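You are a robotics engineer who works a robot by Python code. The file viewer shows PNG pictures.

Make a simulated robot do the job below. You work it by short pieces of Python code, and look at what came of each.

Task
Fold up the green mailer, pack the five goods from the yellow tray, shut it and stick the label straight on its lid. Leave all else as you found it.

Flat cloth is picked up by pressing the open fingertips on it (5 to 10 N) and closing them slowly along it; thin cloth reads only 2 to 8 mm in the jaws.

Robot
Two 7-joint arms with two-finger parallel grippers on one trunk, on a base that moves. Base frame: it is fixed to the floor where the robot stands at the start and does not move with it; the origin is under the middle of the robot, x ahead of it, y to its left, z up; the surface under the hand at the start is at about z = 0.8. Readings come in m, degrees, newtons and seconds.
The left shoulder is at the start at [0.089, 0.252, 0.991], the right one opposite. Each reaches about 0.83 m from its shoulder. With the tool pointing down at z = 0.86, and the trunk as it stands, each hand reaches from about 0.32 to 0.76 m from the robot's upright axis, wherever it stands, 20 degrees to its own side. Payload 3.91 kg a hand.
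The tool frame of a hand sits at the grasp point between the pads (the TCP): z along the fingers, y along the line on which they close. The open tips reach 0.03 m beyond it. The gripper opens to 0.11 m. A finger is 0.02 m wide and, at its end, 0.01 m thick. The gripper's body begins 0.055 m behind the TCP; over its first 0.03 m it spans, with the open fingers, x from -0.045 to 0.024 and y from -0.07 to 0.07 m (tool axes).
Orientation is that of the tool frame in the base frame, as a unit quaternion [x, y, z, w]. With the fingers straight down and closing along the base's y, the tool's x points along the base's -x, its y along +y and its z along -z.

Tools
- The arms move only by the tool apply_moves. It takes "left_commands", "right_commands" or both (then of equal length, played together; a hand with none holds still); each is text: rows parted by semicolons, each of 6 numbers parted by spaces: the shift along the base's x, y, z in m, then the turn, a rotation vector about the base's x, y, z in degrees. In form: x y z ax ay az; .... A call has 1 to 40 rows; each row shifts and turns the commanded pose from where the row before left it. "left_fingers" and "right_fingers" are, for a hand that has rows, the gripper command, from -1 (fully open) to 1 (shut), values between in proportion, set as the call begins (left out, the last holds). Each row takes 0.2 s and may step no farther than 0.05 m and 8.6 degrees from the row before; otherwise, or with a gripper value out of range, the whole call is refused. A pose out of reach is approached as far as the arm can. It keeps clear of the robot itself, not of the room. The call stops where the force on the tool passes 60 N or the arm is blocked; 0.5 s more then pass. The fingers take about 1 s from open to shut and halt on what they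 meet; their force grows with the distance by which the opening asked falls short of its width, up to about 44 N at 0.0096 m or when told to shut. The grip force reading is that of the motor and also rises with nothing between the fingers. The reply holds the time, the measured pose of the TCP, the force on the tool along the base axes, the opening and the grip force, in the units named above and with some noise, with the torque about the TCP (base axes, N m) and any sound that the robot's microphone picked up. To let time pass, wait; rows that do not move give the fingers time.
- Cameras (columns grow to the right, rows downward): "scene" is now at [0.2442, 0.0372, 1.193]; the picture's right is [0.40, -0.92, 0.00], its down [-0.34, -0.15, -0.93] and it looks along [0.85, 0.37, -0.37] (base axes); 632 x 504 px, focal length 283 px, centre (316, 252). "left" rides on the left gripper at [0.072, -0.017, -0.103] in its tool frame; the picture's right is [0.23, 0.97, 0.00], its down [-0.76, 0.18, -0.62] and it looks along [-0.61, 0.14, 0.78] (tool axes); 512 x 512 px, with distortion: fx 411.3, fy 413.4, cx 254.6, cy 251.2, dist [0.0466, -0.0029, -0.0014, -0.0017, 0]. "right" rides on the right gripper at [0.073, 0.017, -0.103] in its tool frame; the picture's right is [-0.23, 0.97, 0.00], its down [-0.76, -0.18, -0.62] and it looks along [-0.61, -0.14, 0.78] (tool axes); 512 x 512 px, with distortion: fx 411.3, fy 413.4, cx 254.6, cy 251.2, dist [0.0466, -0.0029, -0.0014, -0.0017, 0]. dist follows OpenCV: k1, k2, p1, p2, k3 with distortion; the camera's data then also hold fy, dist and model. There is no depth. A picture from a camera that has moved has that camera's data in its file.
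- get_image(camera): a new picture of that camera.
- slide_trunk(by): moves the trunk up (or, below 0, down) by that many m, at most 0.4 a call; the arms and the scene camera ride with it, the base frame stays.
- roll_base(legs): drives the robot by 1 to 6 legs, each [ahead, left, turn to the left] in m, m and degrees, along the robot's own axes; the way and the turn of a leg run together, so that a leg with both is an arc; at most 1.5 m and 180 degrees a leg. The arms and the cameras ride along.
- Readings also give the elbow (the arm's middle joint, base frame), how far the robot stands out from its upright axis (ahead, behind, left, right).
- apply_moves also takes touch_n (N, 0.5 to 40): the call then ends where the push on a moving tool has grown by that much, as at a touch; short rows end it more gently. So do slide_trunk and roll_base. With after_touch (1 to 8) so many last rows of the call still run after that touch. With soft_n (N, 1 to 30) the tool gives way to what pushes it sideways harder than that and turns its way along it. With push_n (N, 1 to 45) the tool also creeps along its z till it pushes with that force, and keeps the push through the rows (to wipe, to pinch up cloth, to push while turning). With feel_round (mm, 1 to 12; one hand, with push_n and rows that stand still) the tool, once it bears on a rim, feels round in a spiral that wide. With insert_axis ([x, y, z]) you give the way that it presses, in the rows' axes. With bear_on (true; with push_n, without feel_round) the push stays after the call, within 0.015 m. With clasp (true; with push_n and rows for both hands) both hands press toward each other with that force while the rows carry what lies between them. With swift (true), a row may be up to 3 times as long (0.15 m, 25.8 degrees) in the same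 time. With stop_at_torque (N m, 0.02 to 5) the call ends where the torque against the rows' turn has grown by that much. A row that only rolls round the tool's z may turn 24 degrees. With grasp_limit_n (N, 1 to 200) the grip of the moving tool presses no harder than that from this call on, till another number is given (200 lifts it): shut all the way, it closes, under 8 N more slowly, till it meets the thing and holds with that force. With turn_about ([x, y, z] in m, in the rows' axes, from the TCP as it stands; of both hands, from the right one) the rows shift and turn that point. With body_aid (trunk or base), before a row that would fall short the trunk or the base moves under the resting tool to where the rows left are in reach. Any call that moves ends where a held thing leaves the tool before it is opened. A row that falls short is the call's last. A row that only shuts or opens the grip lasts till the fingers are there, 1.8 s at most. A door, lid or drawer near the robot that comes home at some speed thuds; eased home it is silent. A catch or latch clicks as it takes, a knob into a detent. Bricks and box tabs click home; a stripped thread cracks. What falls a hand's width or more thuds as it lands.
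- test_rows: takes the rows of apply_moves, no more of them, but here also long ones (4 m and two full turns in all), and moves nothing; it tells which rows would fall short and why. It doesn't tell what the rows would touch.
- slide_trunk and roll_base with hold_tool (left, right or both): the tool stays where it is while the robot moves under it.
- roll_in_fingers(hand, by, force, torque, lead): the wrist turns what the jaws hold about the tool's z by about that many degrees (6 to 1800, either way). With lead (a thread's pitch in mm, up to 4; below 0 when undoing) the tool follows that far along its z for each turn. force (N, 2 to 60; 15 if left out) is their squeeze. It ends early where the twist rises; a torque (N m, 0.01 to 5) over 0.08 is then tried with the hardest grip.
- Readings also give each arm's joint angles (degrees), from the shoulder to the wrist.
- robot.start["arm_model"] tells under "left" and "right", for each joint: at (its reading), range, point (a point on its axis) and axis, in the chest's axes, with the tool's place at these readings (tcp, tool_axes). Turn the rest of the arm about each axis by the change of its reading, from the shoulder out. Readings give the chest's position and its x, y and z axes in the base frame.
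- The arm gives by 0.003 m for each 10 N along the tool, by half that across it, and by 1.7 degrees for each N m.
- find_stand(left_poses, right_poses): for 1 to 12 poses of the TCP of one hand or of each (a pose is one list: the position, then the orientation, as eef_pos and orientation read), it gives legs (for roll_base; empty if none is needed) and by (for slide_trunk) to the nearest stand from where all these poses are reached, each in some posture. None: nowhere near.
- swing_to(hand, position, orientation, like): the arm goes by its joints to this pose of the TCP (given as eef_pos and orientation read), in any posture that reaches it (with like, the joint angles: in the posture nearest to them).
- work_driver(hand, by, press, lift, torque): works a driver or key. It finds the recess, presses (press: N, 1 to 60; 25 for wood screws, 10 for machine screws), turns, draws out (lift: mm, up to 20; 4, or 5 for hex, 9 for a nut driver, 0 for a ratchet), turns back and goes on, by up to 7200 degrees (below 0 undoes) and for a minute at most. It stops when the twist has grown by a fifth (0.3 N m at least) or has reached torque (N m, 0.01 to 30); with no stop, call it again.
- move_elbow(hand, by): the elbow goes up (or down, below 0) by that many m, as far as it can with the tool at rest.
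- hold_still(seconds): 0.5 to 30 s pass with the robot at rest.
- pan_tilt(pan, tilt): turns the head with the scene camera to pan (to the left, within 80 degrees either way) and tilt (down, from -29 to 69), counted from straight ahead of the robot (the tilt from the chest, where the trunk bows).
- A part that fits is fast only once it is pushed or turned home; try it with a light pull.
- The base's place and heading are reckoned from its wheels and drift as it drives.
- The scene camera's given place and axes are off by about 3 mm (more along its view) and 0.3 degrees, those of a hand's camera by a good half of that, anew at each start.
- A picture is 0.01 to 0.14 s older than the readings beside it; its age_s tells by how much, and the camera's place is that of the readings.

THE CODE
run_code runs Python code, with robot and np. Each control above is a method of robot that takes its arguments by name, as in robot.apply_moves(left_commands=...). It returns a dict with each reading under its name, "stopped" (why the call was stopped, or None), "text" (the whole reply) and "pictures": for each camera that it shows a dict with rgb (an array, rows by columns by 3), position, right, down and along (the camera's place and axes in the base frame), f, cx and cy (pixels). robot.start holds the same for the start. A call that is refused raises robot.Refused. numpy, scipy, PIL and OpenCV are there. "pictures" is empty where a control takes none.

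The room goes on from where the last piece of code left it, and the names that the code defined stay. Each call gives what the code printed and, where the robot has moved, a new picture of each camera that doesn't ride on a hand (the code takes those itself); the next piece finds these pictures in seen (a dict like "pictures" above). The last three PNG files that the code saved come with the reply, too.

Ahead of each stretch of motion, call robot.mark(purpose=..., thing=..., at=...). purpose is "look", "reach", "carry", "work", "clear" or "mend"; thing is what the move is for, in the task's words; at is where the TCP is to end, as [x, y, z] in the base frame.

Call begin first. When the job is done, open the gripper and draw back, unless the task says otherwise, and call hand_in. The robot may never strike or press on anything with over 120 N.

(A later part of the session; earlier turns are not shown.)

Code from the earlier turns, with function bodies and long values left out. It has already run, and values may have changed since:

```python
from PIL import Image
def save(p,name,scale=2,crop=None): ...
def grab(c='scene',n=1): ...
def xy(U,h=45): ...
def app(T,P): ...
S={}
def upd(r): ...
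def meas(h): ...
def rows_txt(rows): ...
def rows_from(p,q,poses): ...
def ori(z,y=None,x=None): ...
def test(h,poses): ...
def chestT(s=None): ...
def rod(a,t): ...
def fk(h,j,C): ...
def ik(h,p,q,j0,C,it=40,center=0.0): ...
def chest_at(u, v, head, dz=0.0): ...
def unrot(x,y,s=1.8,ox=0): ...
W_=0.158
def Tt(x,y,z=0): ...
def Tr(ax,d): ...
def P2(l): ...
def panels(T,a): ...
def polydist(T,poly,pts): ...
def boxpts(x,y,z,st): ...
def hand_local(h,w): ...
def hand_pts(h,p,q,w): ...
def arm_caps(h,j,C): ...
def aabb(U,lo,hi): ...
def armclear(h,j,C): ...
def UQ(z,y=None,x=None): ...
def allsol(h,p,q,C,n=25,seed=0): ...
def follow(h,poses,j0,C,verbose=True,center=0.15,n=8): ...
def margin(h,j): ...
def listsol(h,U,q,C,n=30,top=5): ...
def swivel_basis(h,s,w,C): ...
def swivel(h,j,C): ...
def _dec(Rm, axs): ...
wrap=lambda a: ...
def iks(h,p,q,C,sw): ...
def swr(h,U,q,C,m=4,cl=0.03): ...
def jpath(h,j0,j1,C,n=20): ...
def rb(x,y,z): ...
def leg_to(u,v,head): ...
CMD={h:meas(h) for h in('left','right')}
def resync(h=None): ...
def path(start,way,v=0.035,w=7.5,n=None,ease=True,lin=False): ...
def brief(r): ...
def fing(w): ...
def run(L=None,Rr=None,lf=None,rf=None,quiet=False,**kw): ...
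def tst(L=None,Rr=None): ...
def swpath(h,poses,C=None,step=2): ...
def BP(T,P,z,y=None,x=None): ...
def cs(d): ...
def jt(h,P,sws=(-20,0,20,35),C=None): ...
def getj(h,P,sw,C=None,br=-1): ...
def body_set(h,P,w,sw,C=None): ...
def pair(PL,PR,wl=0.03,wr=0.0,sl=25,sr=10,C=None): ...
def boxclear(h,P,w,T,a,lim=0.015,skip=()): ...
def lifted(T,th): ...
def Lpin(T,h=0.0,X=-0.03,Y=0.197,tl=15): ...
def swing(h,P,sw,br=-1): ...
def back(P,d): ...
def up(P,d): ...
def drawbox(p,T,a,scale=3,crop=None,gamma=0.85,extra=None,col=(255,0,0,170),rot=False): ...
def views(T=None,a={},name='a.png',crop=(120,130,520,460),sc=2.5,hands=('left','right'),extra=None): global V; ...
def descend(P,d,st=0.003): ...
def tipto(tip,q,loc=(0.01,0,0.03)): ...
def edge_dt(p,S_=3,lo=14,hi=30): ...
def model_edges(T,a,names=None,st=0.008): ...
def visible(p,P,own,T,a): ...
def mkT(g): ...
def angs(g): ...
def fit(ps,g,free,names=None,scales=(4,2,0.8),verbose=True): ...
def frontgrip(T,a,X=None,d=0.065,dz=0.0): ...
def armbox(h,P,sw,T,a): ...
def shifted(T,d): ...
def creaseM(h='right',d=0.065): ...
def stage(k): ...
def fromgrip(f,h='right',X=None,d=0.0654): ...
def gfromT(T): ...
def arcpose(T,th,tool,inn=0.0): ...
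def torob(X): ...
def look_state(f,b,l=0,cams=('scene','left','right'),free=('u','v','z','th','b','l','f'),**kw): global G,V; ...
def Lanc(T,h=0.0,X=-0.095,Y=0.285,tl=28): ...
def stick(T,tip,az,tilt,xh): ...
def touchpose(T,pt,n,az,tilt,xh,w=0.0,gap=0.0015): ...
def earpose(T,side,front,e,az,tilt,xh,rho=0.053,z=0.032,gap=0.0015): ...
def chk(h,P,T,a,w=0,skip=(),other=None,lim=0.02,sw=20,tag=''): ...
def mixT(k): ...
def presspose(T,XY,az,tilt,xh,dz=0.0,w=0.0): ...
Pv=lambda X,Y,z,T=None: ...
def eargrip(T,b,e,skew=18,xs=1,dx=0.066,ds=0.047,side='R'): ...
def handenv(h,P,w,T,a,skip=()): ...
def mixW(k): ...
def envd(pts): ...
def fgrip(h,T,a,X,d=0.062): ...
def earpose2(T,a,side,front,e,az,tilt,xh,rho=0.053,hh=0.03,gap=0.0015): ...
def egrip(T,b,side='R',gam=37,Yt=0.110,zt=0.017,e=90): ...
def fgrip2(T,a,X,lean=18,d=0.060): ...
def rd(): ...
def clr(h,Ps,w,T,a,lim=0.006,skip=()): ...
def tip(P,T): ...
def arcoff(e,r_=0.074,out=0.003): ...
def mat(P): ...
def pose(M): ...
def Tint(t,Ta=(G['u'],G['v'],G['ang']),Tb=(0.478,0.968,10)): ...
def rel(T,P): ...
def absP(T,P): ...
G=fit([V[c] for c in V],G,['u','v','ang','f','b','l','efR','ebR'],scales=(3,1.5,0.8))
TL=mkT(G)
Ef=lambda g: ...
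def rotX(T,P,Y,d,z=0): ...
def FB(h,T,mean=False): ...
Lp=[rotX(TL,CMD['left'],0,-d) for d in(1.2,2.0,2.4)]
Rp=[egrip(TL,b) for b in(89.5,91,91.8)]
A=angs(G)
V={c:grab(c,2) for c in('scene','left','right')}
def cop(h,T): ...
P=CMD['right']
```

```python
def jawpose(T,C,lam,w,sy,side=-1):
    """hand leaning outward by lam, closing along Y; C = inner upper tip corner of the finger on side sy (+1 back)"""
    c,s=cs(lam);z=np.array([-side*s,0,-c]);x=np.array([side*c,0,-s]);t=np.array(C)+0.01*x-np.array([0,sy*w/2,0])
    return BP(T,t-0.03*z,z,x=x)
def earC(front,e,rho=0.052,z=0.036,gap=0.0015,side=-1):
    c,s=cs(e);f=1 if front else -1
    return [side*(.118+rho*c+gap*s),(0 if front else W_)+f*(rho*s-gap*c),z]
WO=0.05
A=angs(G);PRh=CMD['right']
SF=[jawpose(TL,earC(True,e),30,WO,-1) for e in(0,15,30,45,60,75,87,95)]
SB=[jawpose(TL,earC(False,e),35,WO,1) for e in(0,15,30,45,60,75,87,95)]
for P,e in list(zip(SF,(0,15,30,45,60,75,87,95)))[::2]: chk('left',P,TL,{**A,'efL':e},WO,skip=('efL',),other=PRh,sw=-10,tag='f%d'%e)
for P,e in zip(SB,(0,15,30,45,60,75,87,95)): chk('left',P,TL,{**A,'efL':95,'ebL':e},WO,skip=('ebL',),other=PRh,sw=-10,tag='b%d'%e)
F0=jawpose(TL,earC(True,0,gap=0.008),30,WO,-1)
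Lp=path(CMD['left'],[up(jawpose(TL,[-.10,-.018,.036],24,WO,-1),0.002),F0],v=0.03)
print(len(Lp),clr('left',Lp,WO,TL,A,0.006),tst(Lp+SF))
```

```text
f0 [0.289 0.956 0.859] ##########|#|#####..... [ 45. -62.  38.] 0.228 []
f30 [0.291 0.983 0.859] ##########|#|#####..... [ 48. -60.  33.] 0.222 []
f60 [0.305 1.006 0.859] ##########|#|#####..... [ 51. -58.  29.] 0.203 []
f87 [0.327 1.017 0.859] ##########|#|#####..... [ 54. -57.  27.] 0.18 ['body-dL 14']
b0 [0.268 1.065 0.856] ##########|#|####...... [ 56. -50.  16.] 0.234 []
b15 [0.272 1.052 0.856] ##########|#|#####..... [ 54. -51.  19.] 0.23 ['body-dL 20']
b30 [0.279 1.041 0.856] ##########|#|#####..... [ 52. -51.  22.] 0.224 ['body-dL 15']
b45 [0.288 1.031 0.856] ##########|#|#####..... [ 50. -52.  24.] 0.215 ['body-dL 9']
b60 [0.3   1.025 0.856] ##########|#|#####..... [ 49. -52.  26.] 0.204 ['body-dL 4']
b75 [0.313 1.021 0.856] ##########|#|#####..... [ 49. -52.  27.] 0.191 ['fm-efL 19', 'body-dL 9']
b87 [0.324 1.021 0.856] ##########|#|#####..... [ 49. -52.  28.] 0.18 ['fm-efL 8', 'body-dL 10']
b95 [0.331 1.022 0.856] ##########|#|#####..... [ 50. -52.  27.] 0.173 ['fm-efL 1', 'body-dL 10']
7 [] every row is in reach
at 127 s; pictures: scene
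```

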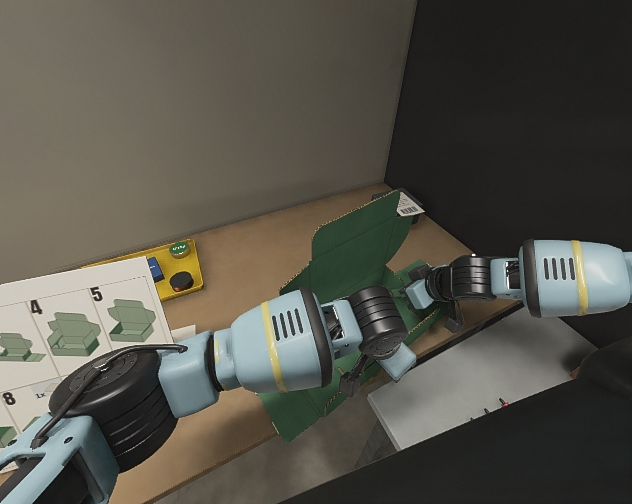

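```python
P=CMD['right']
Lp=[CMD['left']]+Lp
robot.mark(purpose='reach',thing='front left ear of the green mailer',at=[float(x) for x in F0[0]])
r=run(Lp,[up(P,-.002),up(P,-.004)],lf=fing(WO))
cop('right',TL);print(FB('left',TL))
views(TL,A,'a.png')
g=fit([V['scene'],V['left']],G,['u','v','ang','f'],names=['front','efL','wL','sL','iL','lid','tuck','dL','dR'],scales=(3,1.5,0.8))
```

```text
t=129.5 stopped=None
 l [0.2906 0.9506 0.8596] dcmd [0.4 0.8 1. ] 0.2deg F(uv) [0.1 0.6 1.7] T(uv) [ 0.01 -0.01  0.03] w 0.0499 ff 0.0 | j [ 79.  16. -91. 118.  42. -70.  32.] sw -21 card 0.101
 r [0.5839 1.0785 0.8403] dcmd [-0.2  1.4  7.8] 0.6deg F(uv) [ 0.8 -2.2 17.6] T(uv) [-0.3  -0.08  0.16] w 0.0022 ff 44.1 | j [ 100.   70. -113.  110.   39.  -29.   51.] sw 19 wall 0.079
 EXTRA: left joints allow a turn about the tool's z of: [210.0, -190.0] | right joints allow a turn about the tool's z of: [140.0, -250.0] chest z 1.197
F [ 0.4 -2.3 17.6] M [-0.31 -0.03  0.16] p [0.118  0.0921 0.0387] CoP X 0.119 Y 0.080
(array([0.2, 0.5, 1.7]), array([ 0.01, -0.02,  0.03]))
{'u': 0.4847, 'v': 0.9671, 'ang': 9.1, 'f': 90.3} med 2.72 inl 0.34 496
at 129 s; pictures: scene, a.png
```

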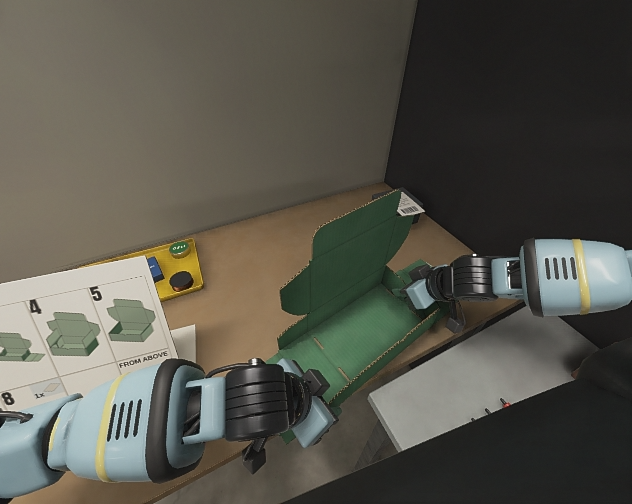

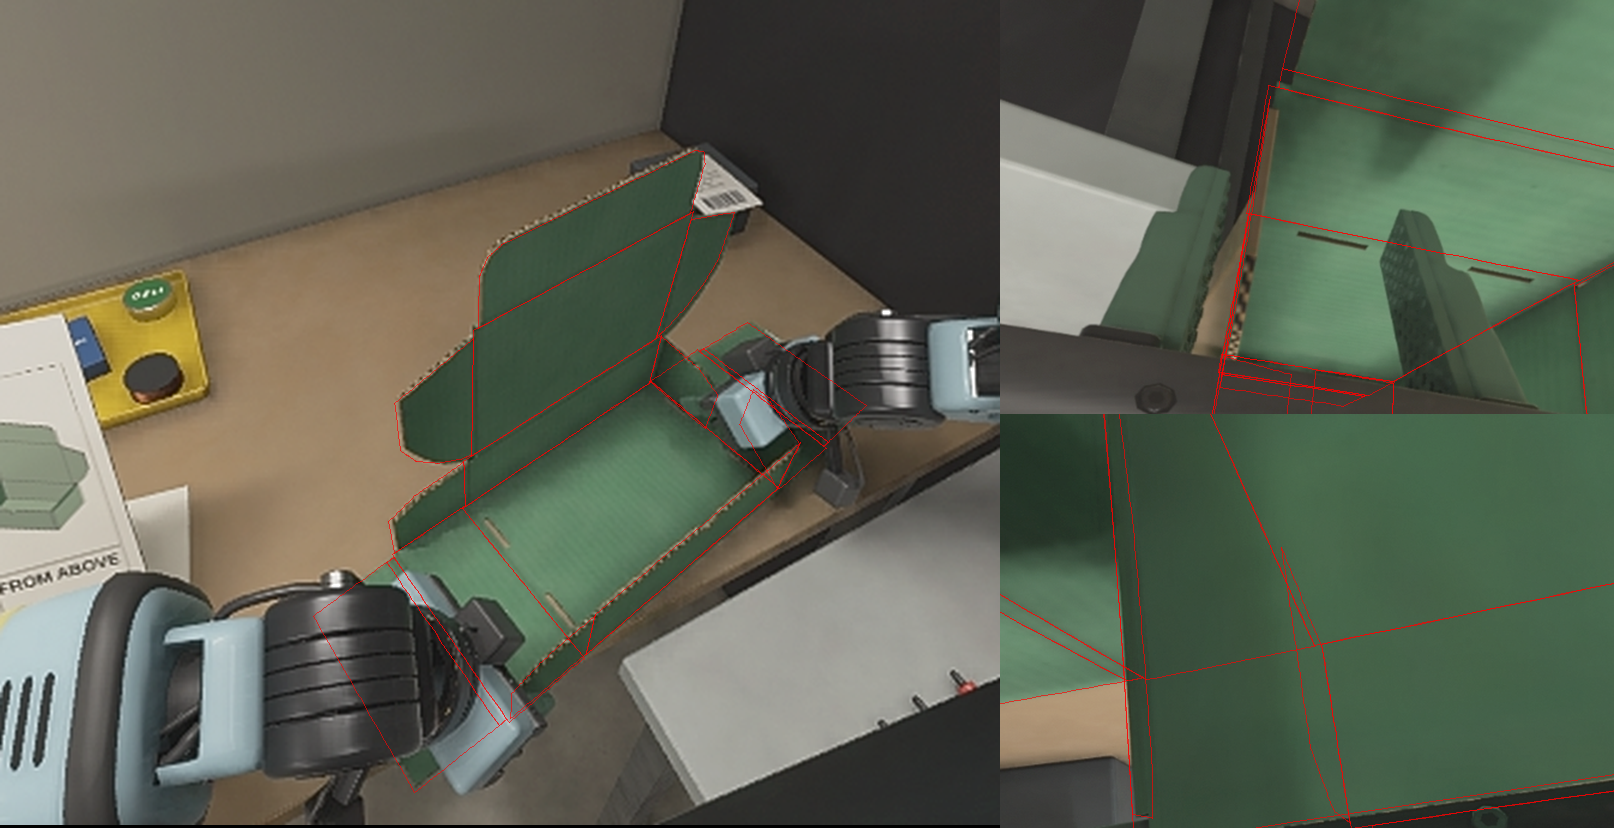

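```python
G.update(u=g['u'],v=g['v'],ang=g['ang'],f=90.3);TL=mkT(G);A=angs(G)
SF=[jawpose(TL,earC(True,e),30,WO,-1) for e in(4,16,30,45,60,74,86,93,96)]
robot.mark(purpose='work',thing='front left ear of the green mailer',at=[float(x) for x in SF[-1][0]])
r=run(SF)
cop('right',TL);print(FB('left',TL))
G['efL']=96;A=angs(G)
views(TL,A,'a.png')
g=fit([V['scene'],V['left']],G,['u','v','ang','f','efL'],names=['front','efL','wL','sL','iL','lid','tuck','dL','dR','ebL'],scales=(3,1.5,0.8))
```

```text
t=132.1 stopped=None
 l [0.3371 1.0223 0.8614] dcmd [0.5 1.  2.8] 0.4deg F(uv) [-1.3  0.4  0.5] T(uv) [-0.05  0.01 -0.01] w 0.0498 ff 0.1 | j [ 83.  10. -89. 100.  52. -63.  20.] sw -19 card 0.077
 r [0.5841 1.0787 0.8403] dcmd [-0.   1.6  7.8] 0.5deg F(uv) [-0.6 -3.  17.2] T(uv) [-0.37 -0.07  0.16] w 0.0022 ff 43.5 | j [ 100.   70. -113.  110.   39.  -29.   51.] sw 19 wall 0.080
 EXTRA: left joints allow a turn about the tool's z of: [240.0, -190.0] chest z 1.197
F [-1.1 -2.9 17.2] M [-0.37 -0.01  0.16] p [0.1158 0.0945 0.0387] CoP X 0.119 Y 0.079
(array([-1.3,  0.6,  0.5]), array([-0.05,  0.01, -0.01]))
{'u': 0.486, 'v': 0.9679, 'ang': 9.0, 'f': 90.0, 'efL': 90.6} med 2.68 inl 0.38 477
at 132 s; pictures: scene, a.png
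```

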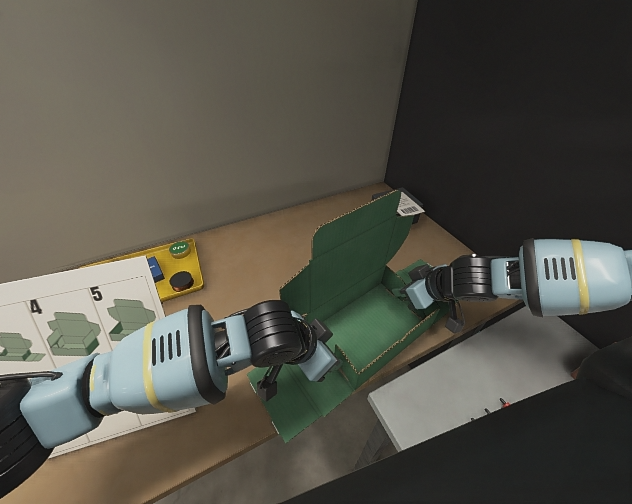

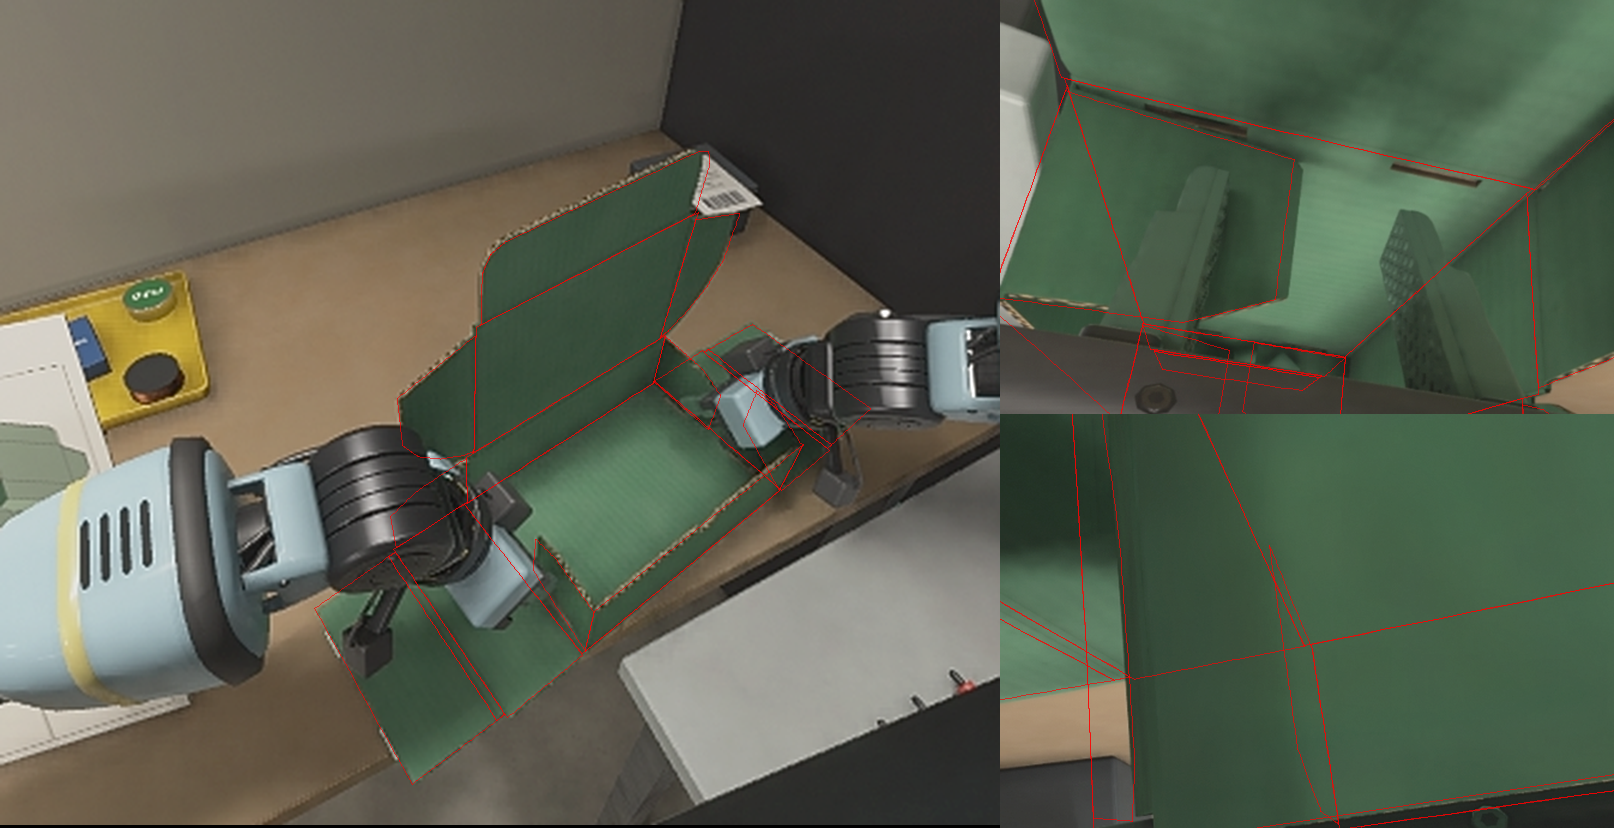

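```python
P=CMD['right'];pr=rel(TL,P)[0]
Rp=[up(rotX(TL,P,pr[1],d,pr[2]),-dz) for d,dz in((0.8,.001),(1.5,.002),(1.5,.002))]
robot.mark(purpose='work',thing='front wall and ears of the green mailer',at=[float(x) for x in Rp[-1][0]])
r=run(None,Rp)
cop('right',TL);print(FB('left',TL))
p0=V['left'];p1=grab('left',2)
o=Image.new('RGB',(1600,800));o.paste(Image.fromarray(p0['rgb']).crop((0,40,300,340)).resize((800,800),Image.LANCZOS),(0,0));o.paste(Image.fromarray(p1['rgb']).crop((0,40,300,340)).resize((800,800),Image.LANCZOS),(800,0));o.point(lambda x:min(255,int(x*1.6))).save('b.png')
```

```text
t=132.8 stopped=None
 l [0.337  1.0221 0.8612] dcmd [0.4 0.8 2.6] 0.2deg F(uv) [-0.7 -0.7  0.8] T(uv) [-0.01  0.02 -0.03] w 0.0498 ff 0.1 | j [ 83.  10. -89. 100.  52. -63.  20.] sw -19 card 0.077
 r [0.5841 1.0787 0.8402] dcmd [-0.   1.6  9.7] 2.0deg F(uv) [ 2.   0.1 24. ] T(uv) [-1.12 -0.31  0.09] w 0.0022 ff 43.6 | j [  99.   70. -113.  110.   39.  -29.   51.] sw 19 wall 0.080
 EXTRA: right joints allow a turn about the tool's z of: [230.0, -260.0] chest z 1.197
F [ 2.  -0.2 24. ] M [-1.15 -0.13  0.09] p [0.1158 0.0945 0.0386] CoP X 0.118 Y 0.047
(array([-0.8, -0.6,  0.8]), array([-0.  ,  0.02, -0.03]))
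at 133 s; pictures: scene, b.png
```

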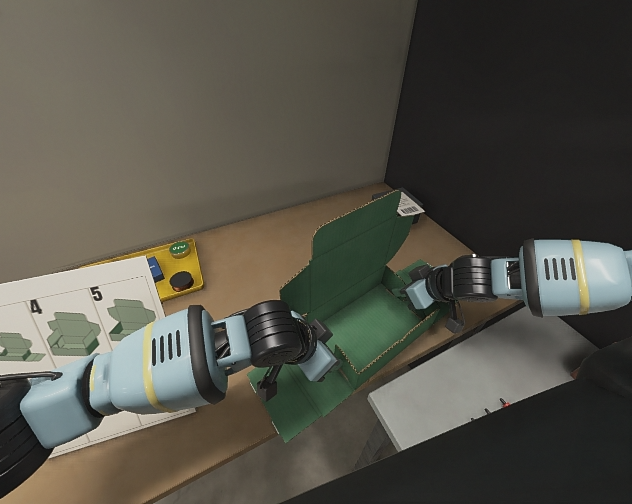

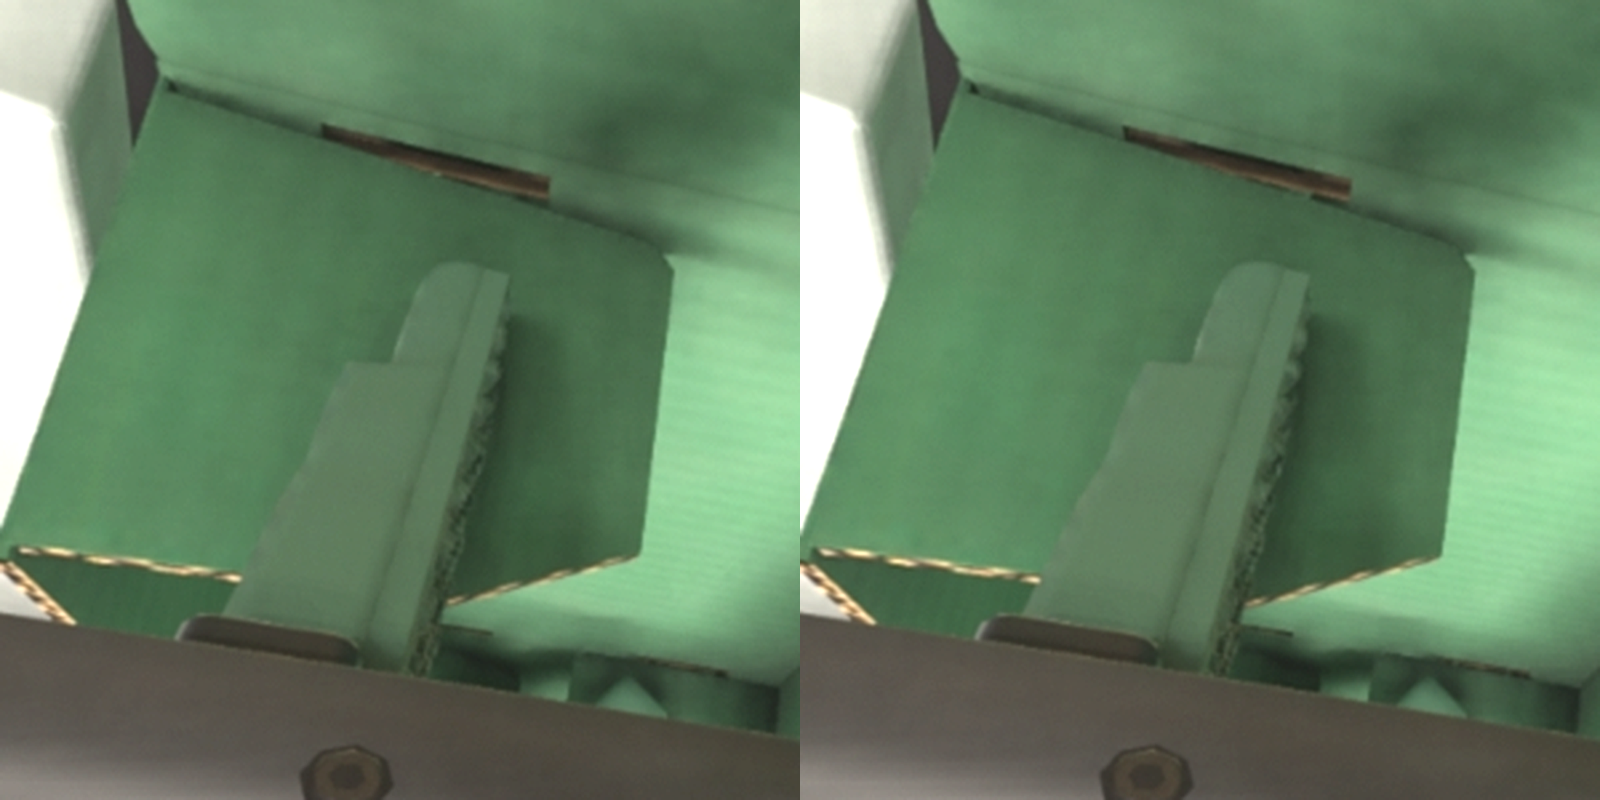

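```python
G.update(u=g['u'],v=g['v'],ang=g['ang']);TL=mkT(G);A=angs(G)
P=CMD['left'];Xb=TL[:3,0];Yb=TL[:3,1]
Lp=[(P[0]-Xb*d+Yb*d*0.1,P[1]) for d in(0.005,0.013)]
robot.mark(purpose='reach',thing='back left ear of the green mailer',at=[float(x) for x in jawpose(TL,earC(False,0),38,WO,1)[0]])
r=run(Lp)
cop('right',TL);print(FB('left',TL))
views(TL,A,'a.png')
g=fit([V['scene'],V['left']],G,['efL'],names=['efL'],scales=(6,3,1.5,0.8))
```

```text
t=133.6 stopped=None
 l [0.3239 1.0202 0.8586] dcmd [ 0.3 -0.3  0. ] 0.4deg F(uv) [-1.  -0.  -0.5] T(uv) [ 0.03  0.06 -0.01] w 0.0499 ff 0.0 | j [ 83.  12. -90. 102.  52. -62.  21.] sw -17 card 0.076
 r [0.5841 1.0787 0.8402] dcmd [-0.   1.6  9.7] 1.8deg F(uv) [ 1.4  0.3 23.3] T(uv) [-1.23 -0.24  0.22] w 0.0022 ff 43.8 | j [  99.   70. -113.  110.   39.  -29.   51.] sw 19 wall 0.080
 EXTRA: left joints allow a turn about the tool's z of: [250.0, -190.0] chest z 1.197
F [ 1.4  0.1 23.3] M [-1.25 -0.04  0.22] p [0.1143 0.094  0.0386] CoP X 0.114 Y 0.040
(array([-1. ,  0.2, -0.5]), array([ 0.04,  0.05, -0.01]))
{'efL': 80.9} med 4.43 inl 0.21 42
at 134 s; pictures: scene, a.png
```

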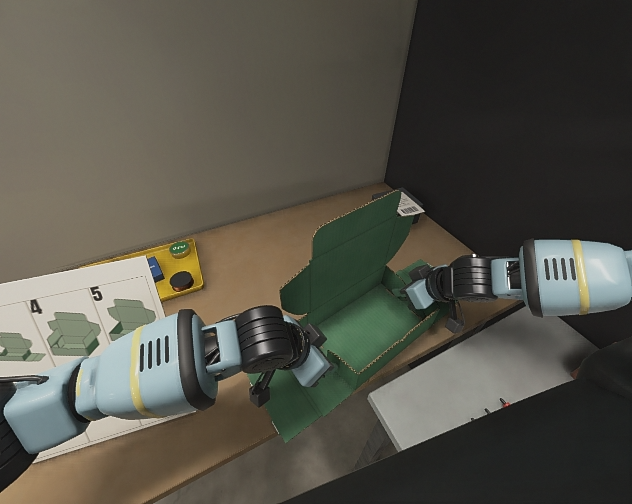

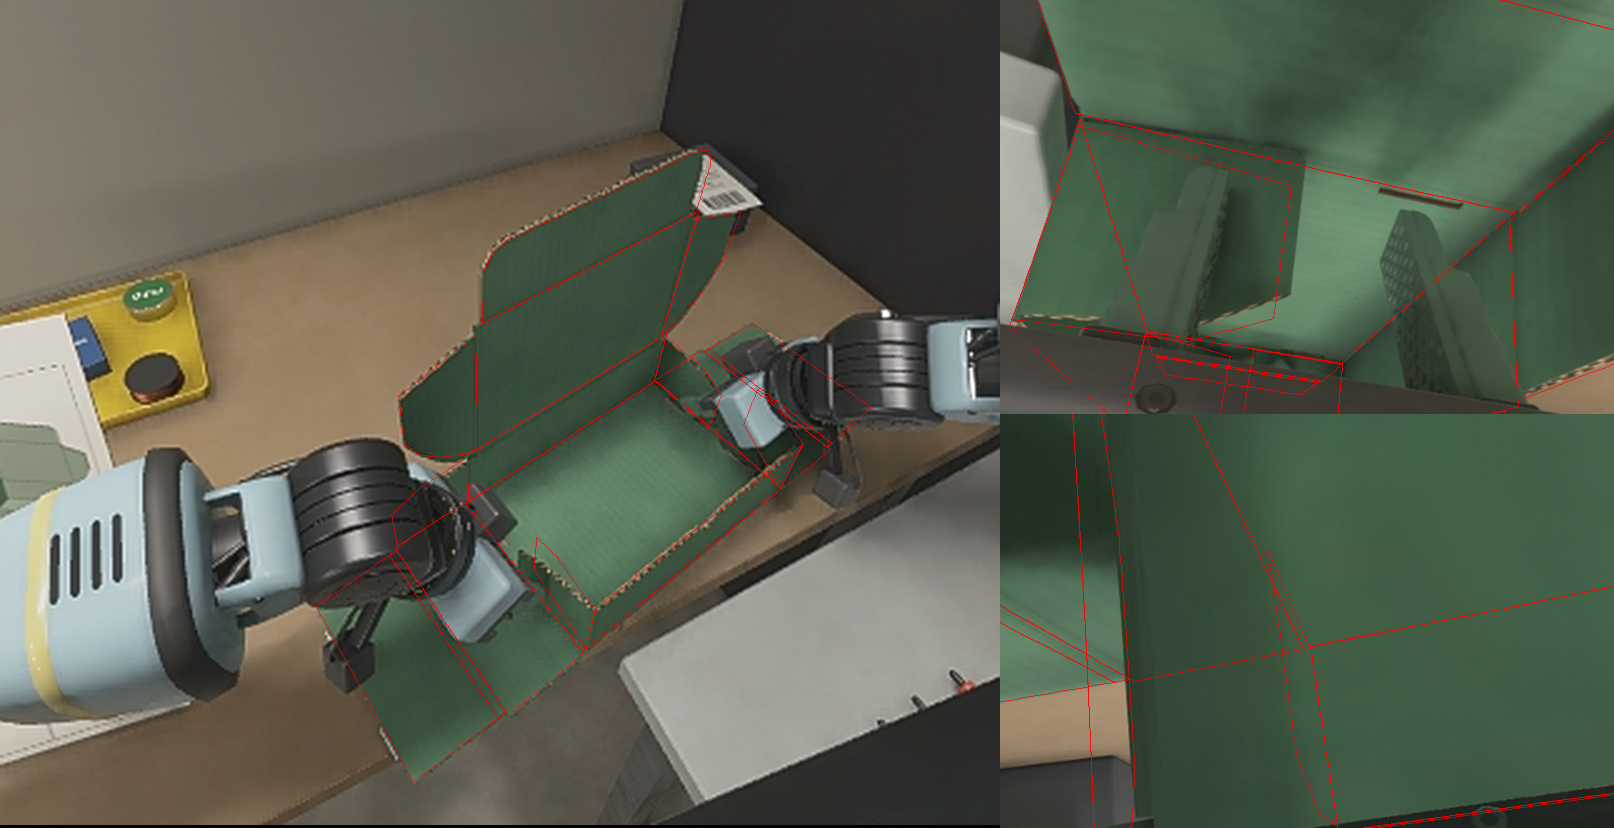

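```python
def earjaw(T,front,e,lam,w=None,rho=0.052,z=0.036,side=-1,gap=0.0015):
    w=WO if w is None else w
    C=np.array(earC(front,e,rho,z,gap,side));k=np.clip((e-85)/25,0,1)*0.007
    C[1]+=k if front else -k
    return jawpose(T,C,lam,w,-1 if front else 1,side)
es=(95,108,120,130,138)
SF=[earjaw(TL,True,e,30) for e in es]
for P,e in zip(SF,es): chk('left',P,TL,{**A,'efL':e},WO,other=CMD['right'],sw=-18,lim=0.012,tag='f%d'%e)
P=earjaw(TL,True,150,30);chk('left',P,TL,{**A,'efL':150},WO,other=CMD['right'],sw=-18,lim=0.012,tag='f150');print(armbox('left',P,-18,TL,A))
```

```text
f95 [0.337 1.025 0.859] .#########|#|#####..... [ 53. -62.  19.] 0.169 ['fm-efL 1', 'body-dL 11']
f108 [0.348 1.028 0.859] .#########|#|#####..... [ 54. -61.  18.] 0.158 ['fm-efL 0', 'body-dL 9']
f120 [0.358 1.026 0.859] .#########|#|#####..... [ 54. -61.  19.] 0.148 ['fm-efL 0']
f130 [0.367 1.023 0.859] .#########|#|#####..... [ 54. -61.  19.] 0.14 ['fm-efL 1']
f138 [0.373 1.019 0.859] .#########|#|#####..... [ 53. -61.  20.] 0.135 ['fm-efL 0']
f150 [0.381 1.011 0.859] .#########|#|#####..... [ 53. -61.  21.] 0.128 ['fm-efL 0']
('dL', np.float64(0.042), ('card', np.float64(0.085)))
at 134 s; pictures: none, as the robot has not moved
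```

```python
SF=[earjaw(TL,True,e,30,rho=0.049) for e in(90,104,118,130,138)]
P=CMD['right'];pr=rel(TL,P)[0]
Rp=[rotX(TL,P,pr[1],-d,pr[2]) for d in(0.4,0.8)]
robot.mark(purpose='work',thing='front left ear of the green mailer',at=[float(x) for x in SF[-1][0]])
r=run(SF,Rp)
cop('right',TL);print(FB('left',TL))
G['efL']=138;A=angs(G)
views(TL,A,'a.png')
g=fit([V['scene'],V['left']],G,['efL','f'],names=['efL','front'],scales=(6,3,1.5,0.8))
```

```text
t=135.1 stopped=None
 l [0.3712 1.0158 0.8585] dcmd [ 0.4 -0.5 -0.1] 0.4deg F(uv) [-0.5  1.1  0.5] T(uv) [-0.02  0.05 -0.03] w 0.0498 ff 0.0 | j [ 83.   4. -89.  94.  52. -62.  20.] sw -19 card 0.082
 r [0.5841 1.0787 0.8402] dcmd [-0.   1.6  9.7] 1.0deg F(uv) [ 2.   2.  20.5] T(uv) [-1.   -0.12  0.15] w 0.0022 ff 44.6 | j [  99.   70. -113.  110.   39.  -29.   51.] sw 19 wall 0.080
 EXTRA: left joints allow a turn about the tool's z of: [220.0, -180.0] | right joints allow a turn about the tool's z of: [230.0, -260.0] chest z 1.197
F [ 2.3  1.6 20.5] M [-1.    0.04  0.15] p [0.1143 0.094  0.0386] CoP X 0.108 Y 0.042
(array([-0.3,  1.1,  0.5]), array([-0.01,  0.05, -0.03]))
{'efL': 139.2, 'f': 91.2} med 0.49 inl 0.88 124
at 135 s; pictures: scene, a.png
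```

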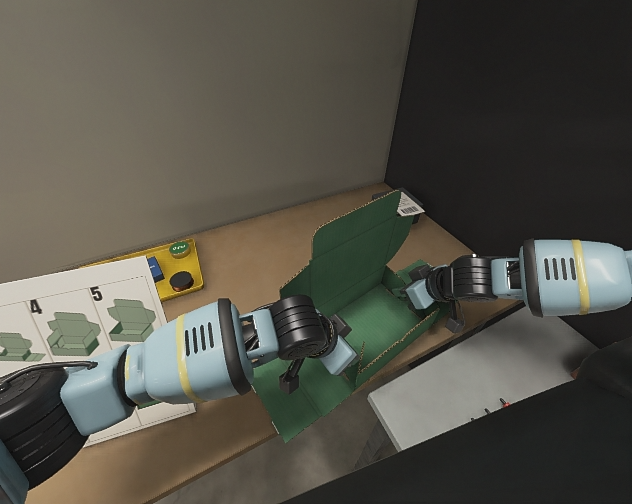

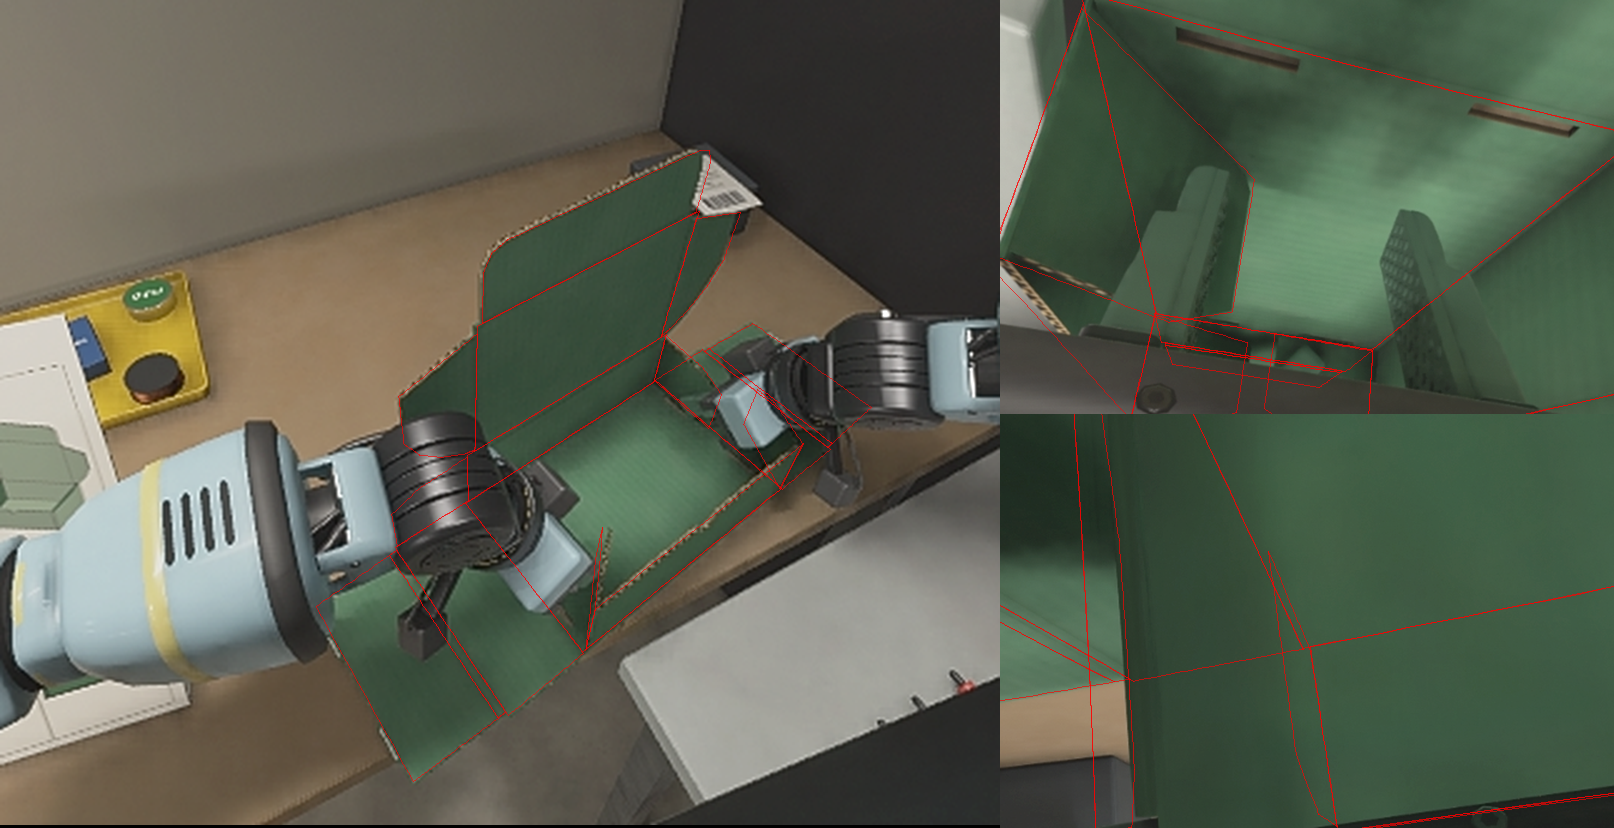

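```python
SF=[earjaw(TL,True,e,30,rho=0.052) for e in(146,154,160,164)]
print(clr('left',SF[-1:],WO,TL,{**A,'efL':168},0.012))
r=run(SF,touch_n=3.5)
cop('right',TL);print(FB('left',TL))
G['efL']=164;A=angs(G)
views(TL,A,'a.png')
g=fit([V['scene'],V['left']],G,['efL','f'],names=['efL','front'],scales=(6,3,1.5,0.8))
```

```text
[(0, ['fm-front 8', 'fm-efL 1'])]
t=136.5 stopped=None
 l [0.3878 1.0012 0.8594] dcmd [0.3 0.6 0.8] 0.4deg F(uv) [-1.3  0.2 -0.5] T(uv) [ 0.01  0.01 -0.03] w 0.0495 ff 0.0 | j [ 82.   1. -89.  93.  51. -63.  22.] sw -21 card 0.092
 r [0.5841 1.0787 0.8402] dcmd [-0.   1.6  9.7] 1.0deg F(uv) [ 1.4  0.8 20.7] T(uv) [-0.81 -0.16  0.08] w 0.0022 ff 44.0 | j [  99.   70. -113.  110.   39.  -29.   51.] sw 19 wall 0.080
 EXTRA: left joints allow a turn about the tool's z of: [200.0, -170.0] chest z 1.197
F [ 1.5  0.6 20.7] M [-0.83 -0.03  0.08] p [0.1143 0.094  0.0386] CoP X 0.113 Y 0.053
(array([-1.3,  0.4, -0.5]), array([ 0.01,  0.01, -0.03]))
{'efL': 167.8, 'f': 91.1} med 0.51 inl 0.83 86
at 136 s; pictures: scene, a.png
```

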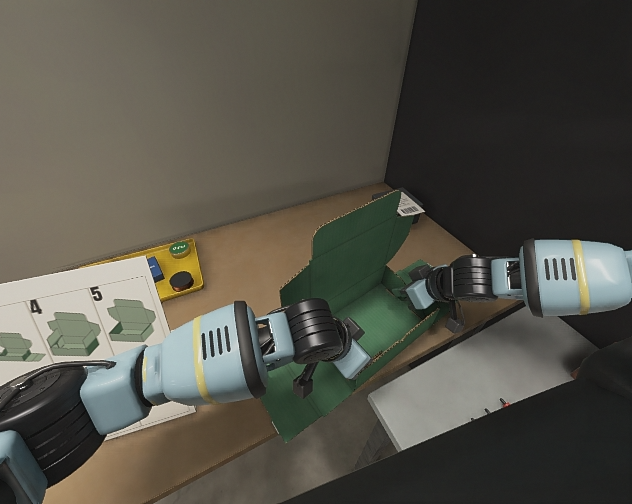

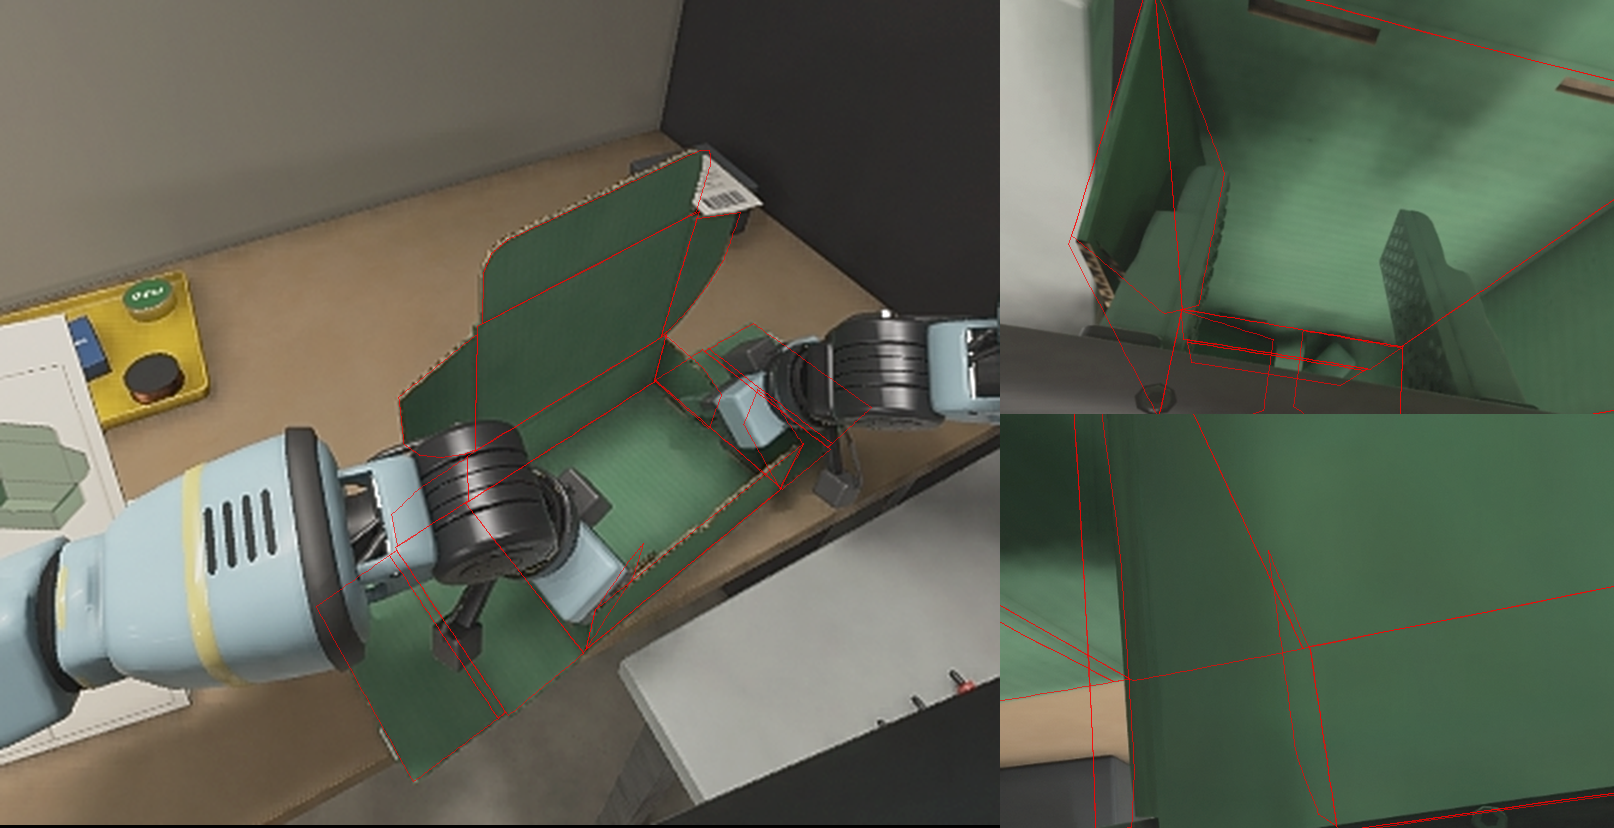

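```python
B0=earjaw(TL,False,0,38,rho=0.056,gap=0.008)
W=[earjaw(TL,True,135,30,rho=0.05),earjaw(TL,True,100,31,rho=0.05),jawpose(TL,[-.165,.062,.040],34,WO,-1),jawpose(TL,[-.197,.090,.048],37,WO,-1),jawpose(TL,[-.199,.168,.048],38,WO,1),B0]
Lp=path(CMD['left'],W,v=0.03)
a={**A,'efL':90}
c=clr('left',Lp,WO,TL,a,0.007,skip=('efL',));print(len(Lp),c)
for P in Lp[-5:]: print(armbox('left',P,-18,TL,a))
assert all('ebL' in x and int(x.split()[-1])>=3 for _,l in c for x in l)
robot.mark(purpose='reach',thing='back left ear of the green mailer',at=[float(x) for x in B0[0]])
r=run(Lp)
G['efL']=85
views(TL,angs(G),'a.png')
g=fit([V['scene'],V['left']],G,['efL'],names=['efL'],scales=(10,6,3,1.5,0.8))
G['efL']=g['efL'];A=angs(G);views(TL,A,'a.png')
```

```text
10 []
('dL', np.float64(0.101), ('card', np.float64(0.08)))
('dL', np.float64(0.115), ('card', np.float64(0.074)))
('dL', np.float64(0.114), ('card', np.float64(0.052)))
('dL', np.float64(0.099), ('card', np.float64(0.05)))
('dL', np.float64(0.089), ('card', np.float64(0.051)))
t=138.9 stopped=None
 l [0.2654 1.0749 0.8565] dcmd [-0.6 -0.7  1.4] 0.4deg F(uv) [-0.6  0.1  1.5] T(uv) [-0.01 -0.02 -0.02] w 0.0497 ff 0.1 | j [ 82.  25. -88. 104.  57. -49.   9.] sw -14 card 0.052
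 r [0.5841 1.0787 0.8402] dcmd [-0.   1.6  9.7] 1.0deg F(uv) [ 2.3  0.1 20.9] T(uv) [-0.86 -0.11  0.18] w 0.0022 ff 44.4 | j [  99.   70. -113.  110.   39.  -28.   51.] sw 19 wall 0.080
 EXTRA: left joints allow a turn about the tool's z of: [300.0, -210.0] chest z 1.197
{'efL': 84.2} med 0.56 inl 0.64 44
at 139 s; pictures: scene, a.png
```

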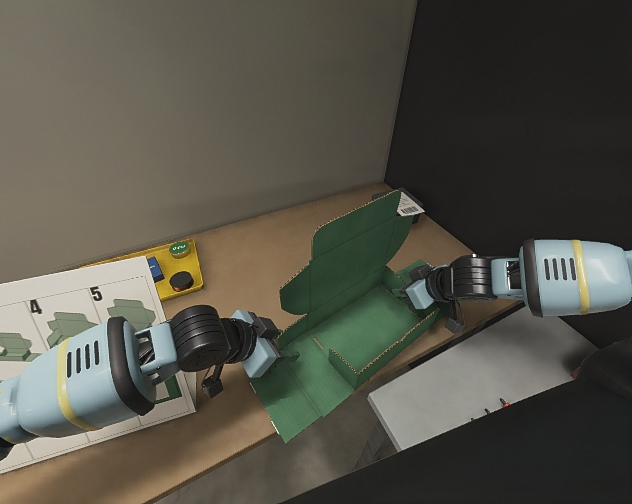

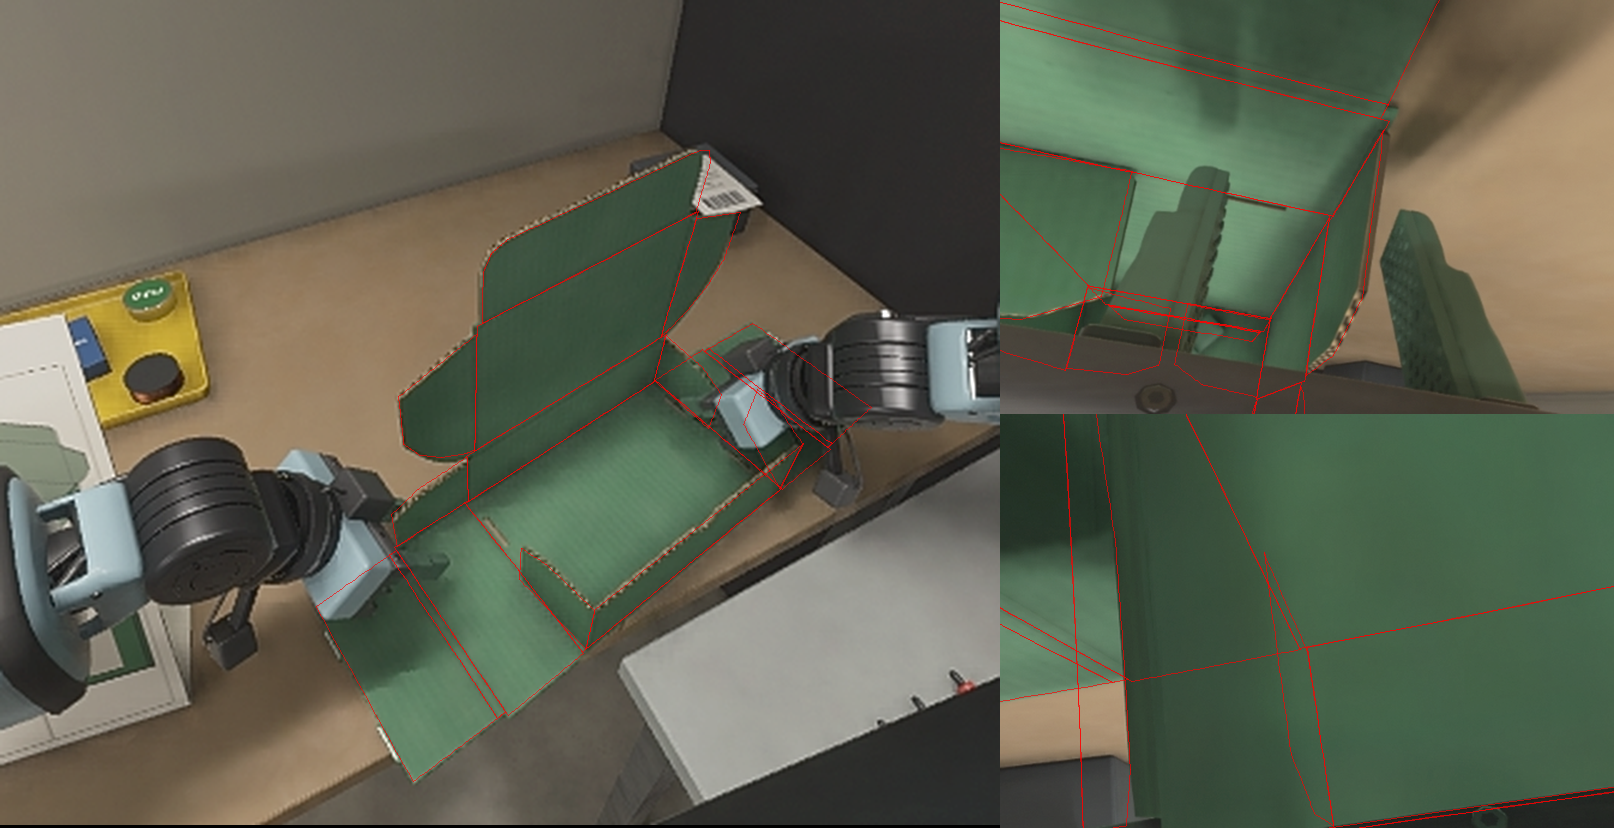

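```python
G.update(f=91,b=91,l=-0.5);A=angs(G)
S1=[earjaw(TL,False,e,38,rho=rh) for e,rh in((3,.057),(16,.058),(32,.058),(48,.058),(64,.056),(78,.053))]
for P,e in zip(S1,(3,16,32,48,64,78)): print(e,boxclear('left',P,WO,TL,{**A,'ebL':e},0.012))
def bstick(e,az,ti,xh,rho=0.056,hh=0.038): return earpose2(TL,A,'L',False,e,az,ti,xh,rho,hh)
pp=((86,200,37,[-.75,-.3,-.6],.058),(100,212,36,[-.6,-.5,-.6],.058),(120,225,35,[-.45,-.65,-.6],.056),(145,235,34,[-.35,-.75,-.55],.056),(162,242,33,[-.25,-.8,-.55],.056),(173,245,33,[-.2,-.8,-.55],.056))
S2=[bstick(*x) for x in pp]
for P,x in zip(S2,pp): chk('left',P,TL,{**A,'ebL':x[0]},0,other=CMD['right'],sw=-15,lim=0.014,tag='b%d'%x[0]);print('      ',tip(P,TL).round(3))
print(tip(S1[-1],TL).round(3))
Lp2=path(S1[-1],S2,v=0.018)
for i,P in enumerate(Lp2): print(i,tip(P,TL).round(3),boxclear('left',P,max(0,0.05-0.022*(i+1)),TL,{**A,'ebL':90},0.010,skip=('ebL',)))
```

```text
3 ['fp-ebL 2']
16 ['fp-ebL 2']
32 ['fp-ebL 2']
48 ['fp-ebL 2']
64 ['fp-ebL 2', 'body-dL 11']
78 ['fm-efL 7', 'fp-ebL 2']
b86 [0.322 1.037 0.863] ##########|#|#####..... [ 35. -62.  51.] 0.18 ['fp-ebL 5', 'fm-ebL 1', 'body-dL 3']
       [-0.135  0.1    0.037]
b100 [0.338 1.034 0.863] ##########|#|#####..... [ 31. -70.  70.] 0.15 ['fm-efL 6', 'fp-ebL 6', 'fm-ebL 1', 'body-dL 12']
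       [-0.12   0.098  0.037]
b120 [0.36  1.04  0.863] .#########|#|####...... [ 30. -77.  84.] 0.118 ['fp-efL 11', 'fm-efL 11', 'fp-ebL 5', 'fm-ebL 1']
       [-0.101  0.103  0.037]
b145 [0.383 1.055 0.864] ..########|#|###....... [ 32. -81.  91.] 0.089 ['fp-ebL 3', 'fm-ebL 1']
       [-0.078  0.116  0.037]
b162 [0.393 1.07  0.864] ...#######|#|##........ [ 34. -82.  94.] 0.079 ['fp-ebL 1', 'fm-ebL 2', 'body-dL 9']
       [-0.068  0.13   0.038]
b173 [0.397 1.079 0.864] ....######|#|##........ [ 34. -82.  96.] 0.075 ['fp-back 7', 'fm-back 10', 'body-lid 11', 'fp-ebL 1', 'fm-ebL 3', 'body-dL 4']
       [-0.064  0.139  0.038]
[-0.138  0.081  0.03 ]
0 [-0.139  0.086  0.032] ['fm-efL 5', 'body-dL 9']
1 [-0.138  0.092  0.034] ['fm-efL 7', 'body-dL 5']
2 [-0.136  0.097  0.036] ['body-dL 3']
3 [-0.134  0.101  0.037] ['body-dL 3']
4 [-0.129  0.1    0.037] ['body-dL 7']
5 [-0.122  0.098  0.037] ['fm-efL 8']
6 [-0.115  0.098  0.037] ['fm-efL 1']
7 [-0.106  0.101  0.037] ['fp-efL 8', 'fm-efL 8']
8 [-0.095  0.105  0.037] []
9 [-0.082  0.113  0.037] []
10 [-0.072  0.124  0.037] []
11 [-0.066  0.134  0.038] ['body-dL 7']
12 [-0.064  0.139  0.038] ['fp-back 7', 'body-dL 4']
at 139 s; pictures: none, as the robot has not moved
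```

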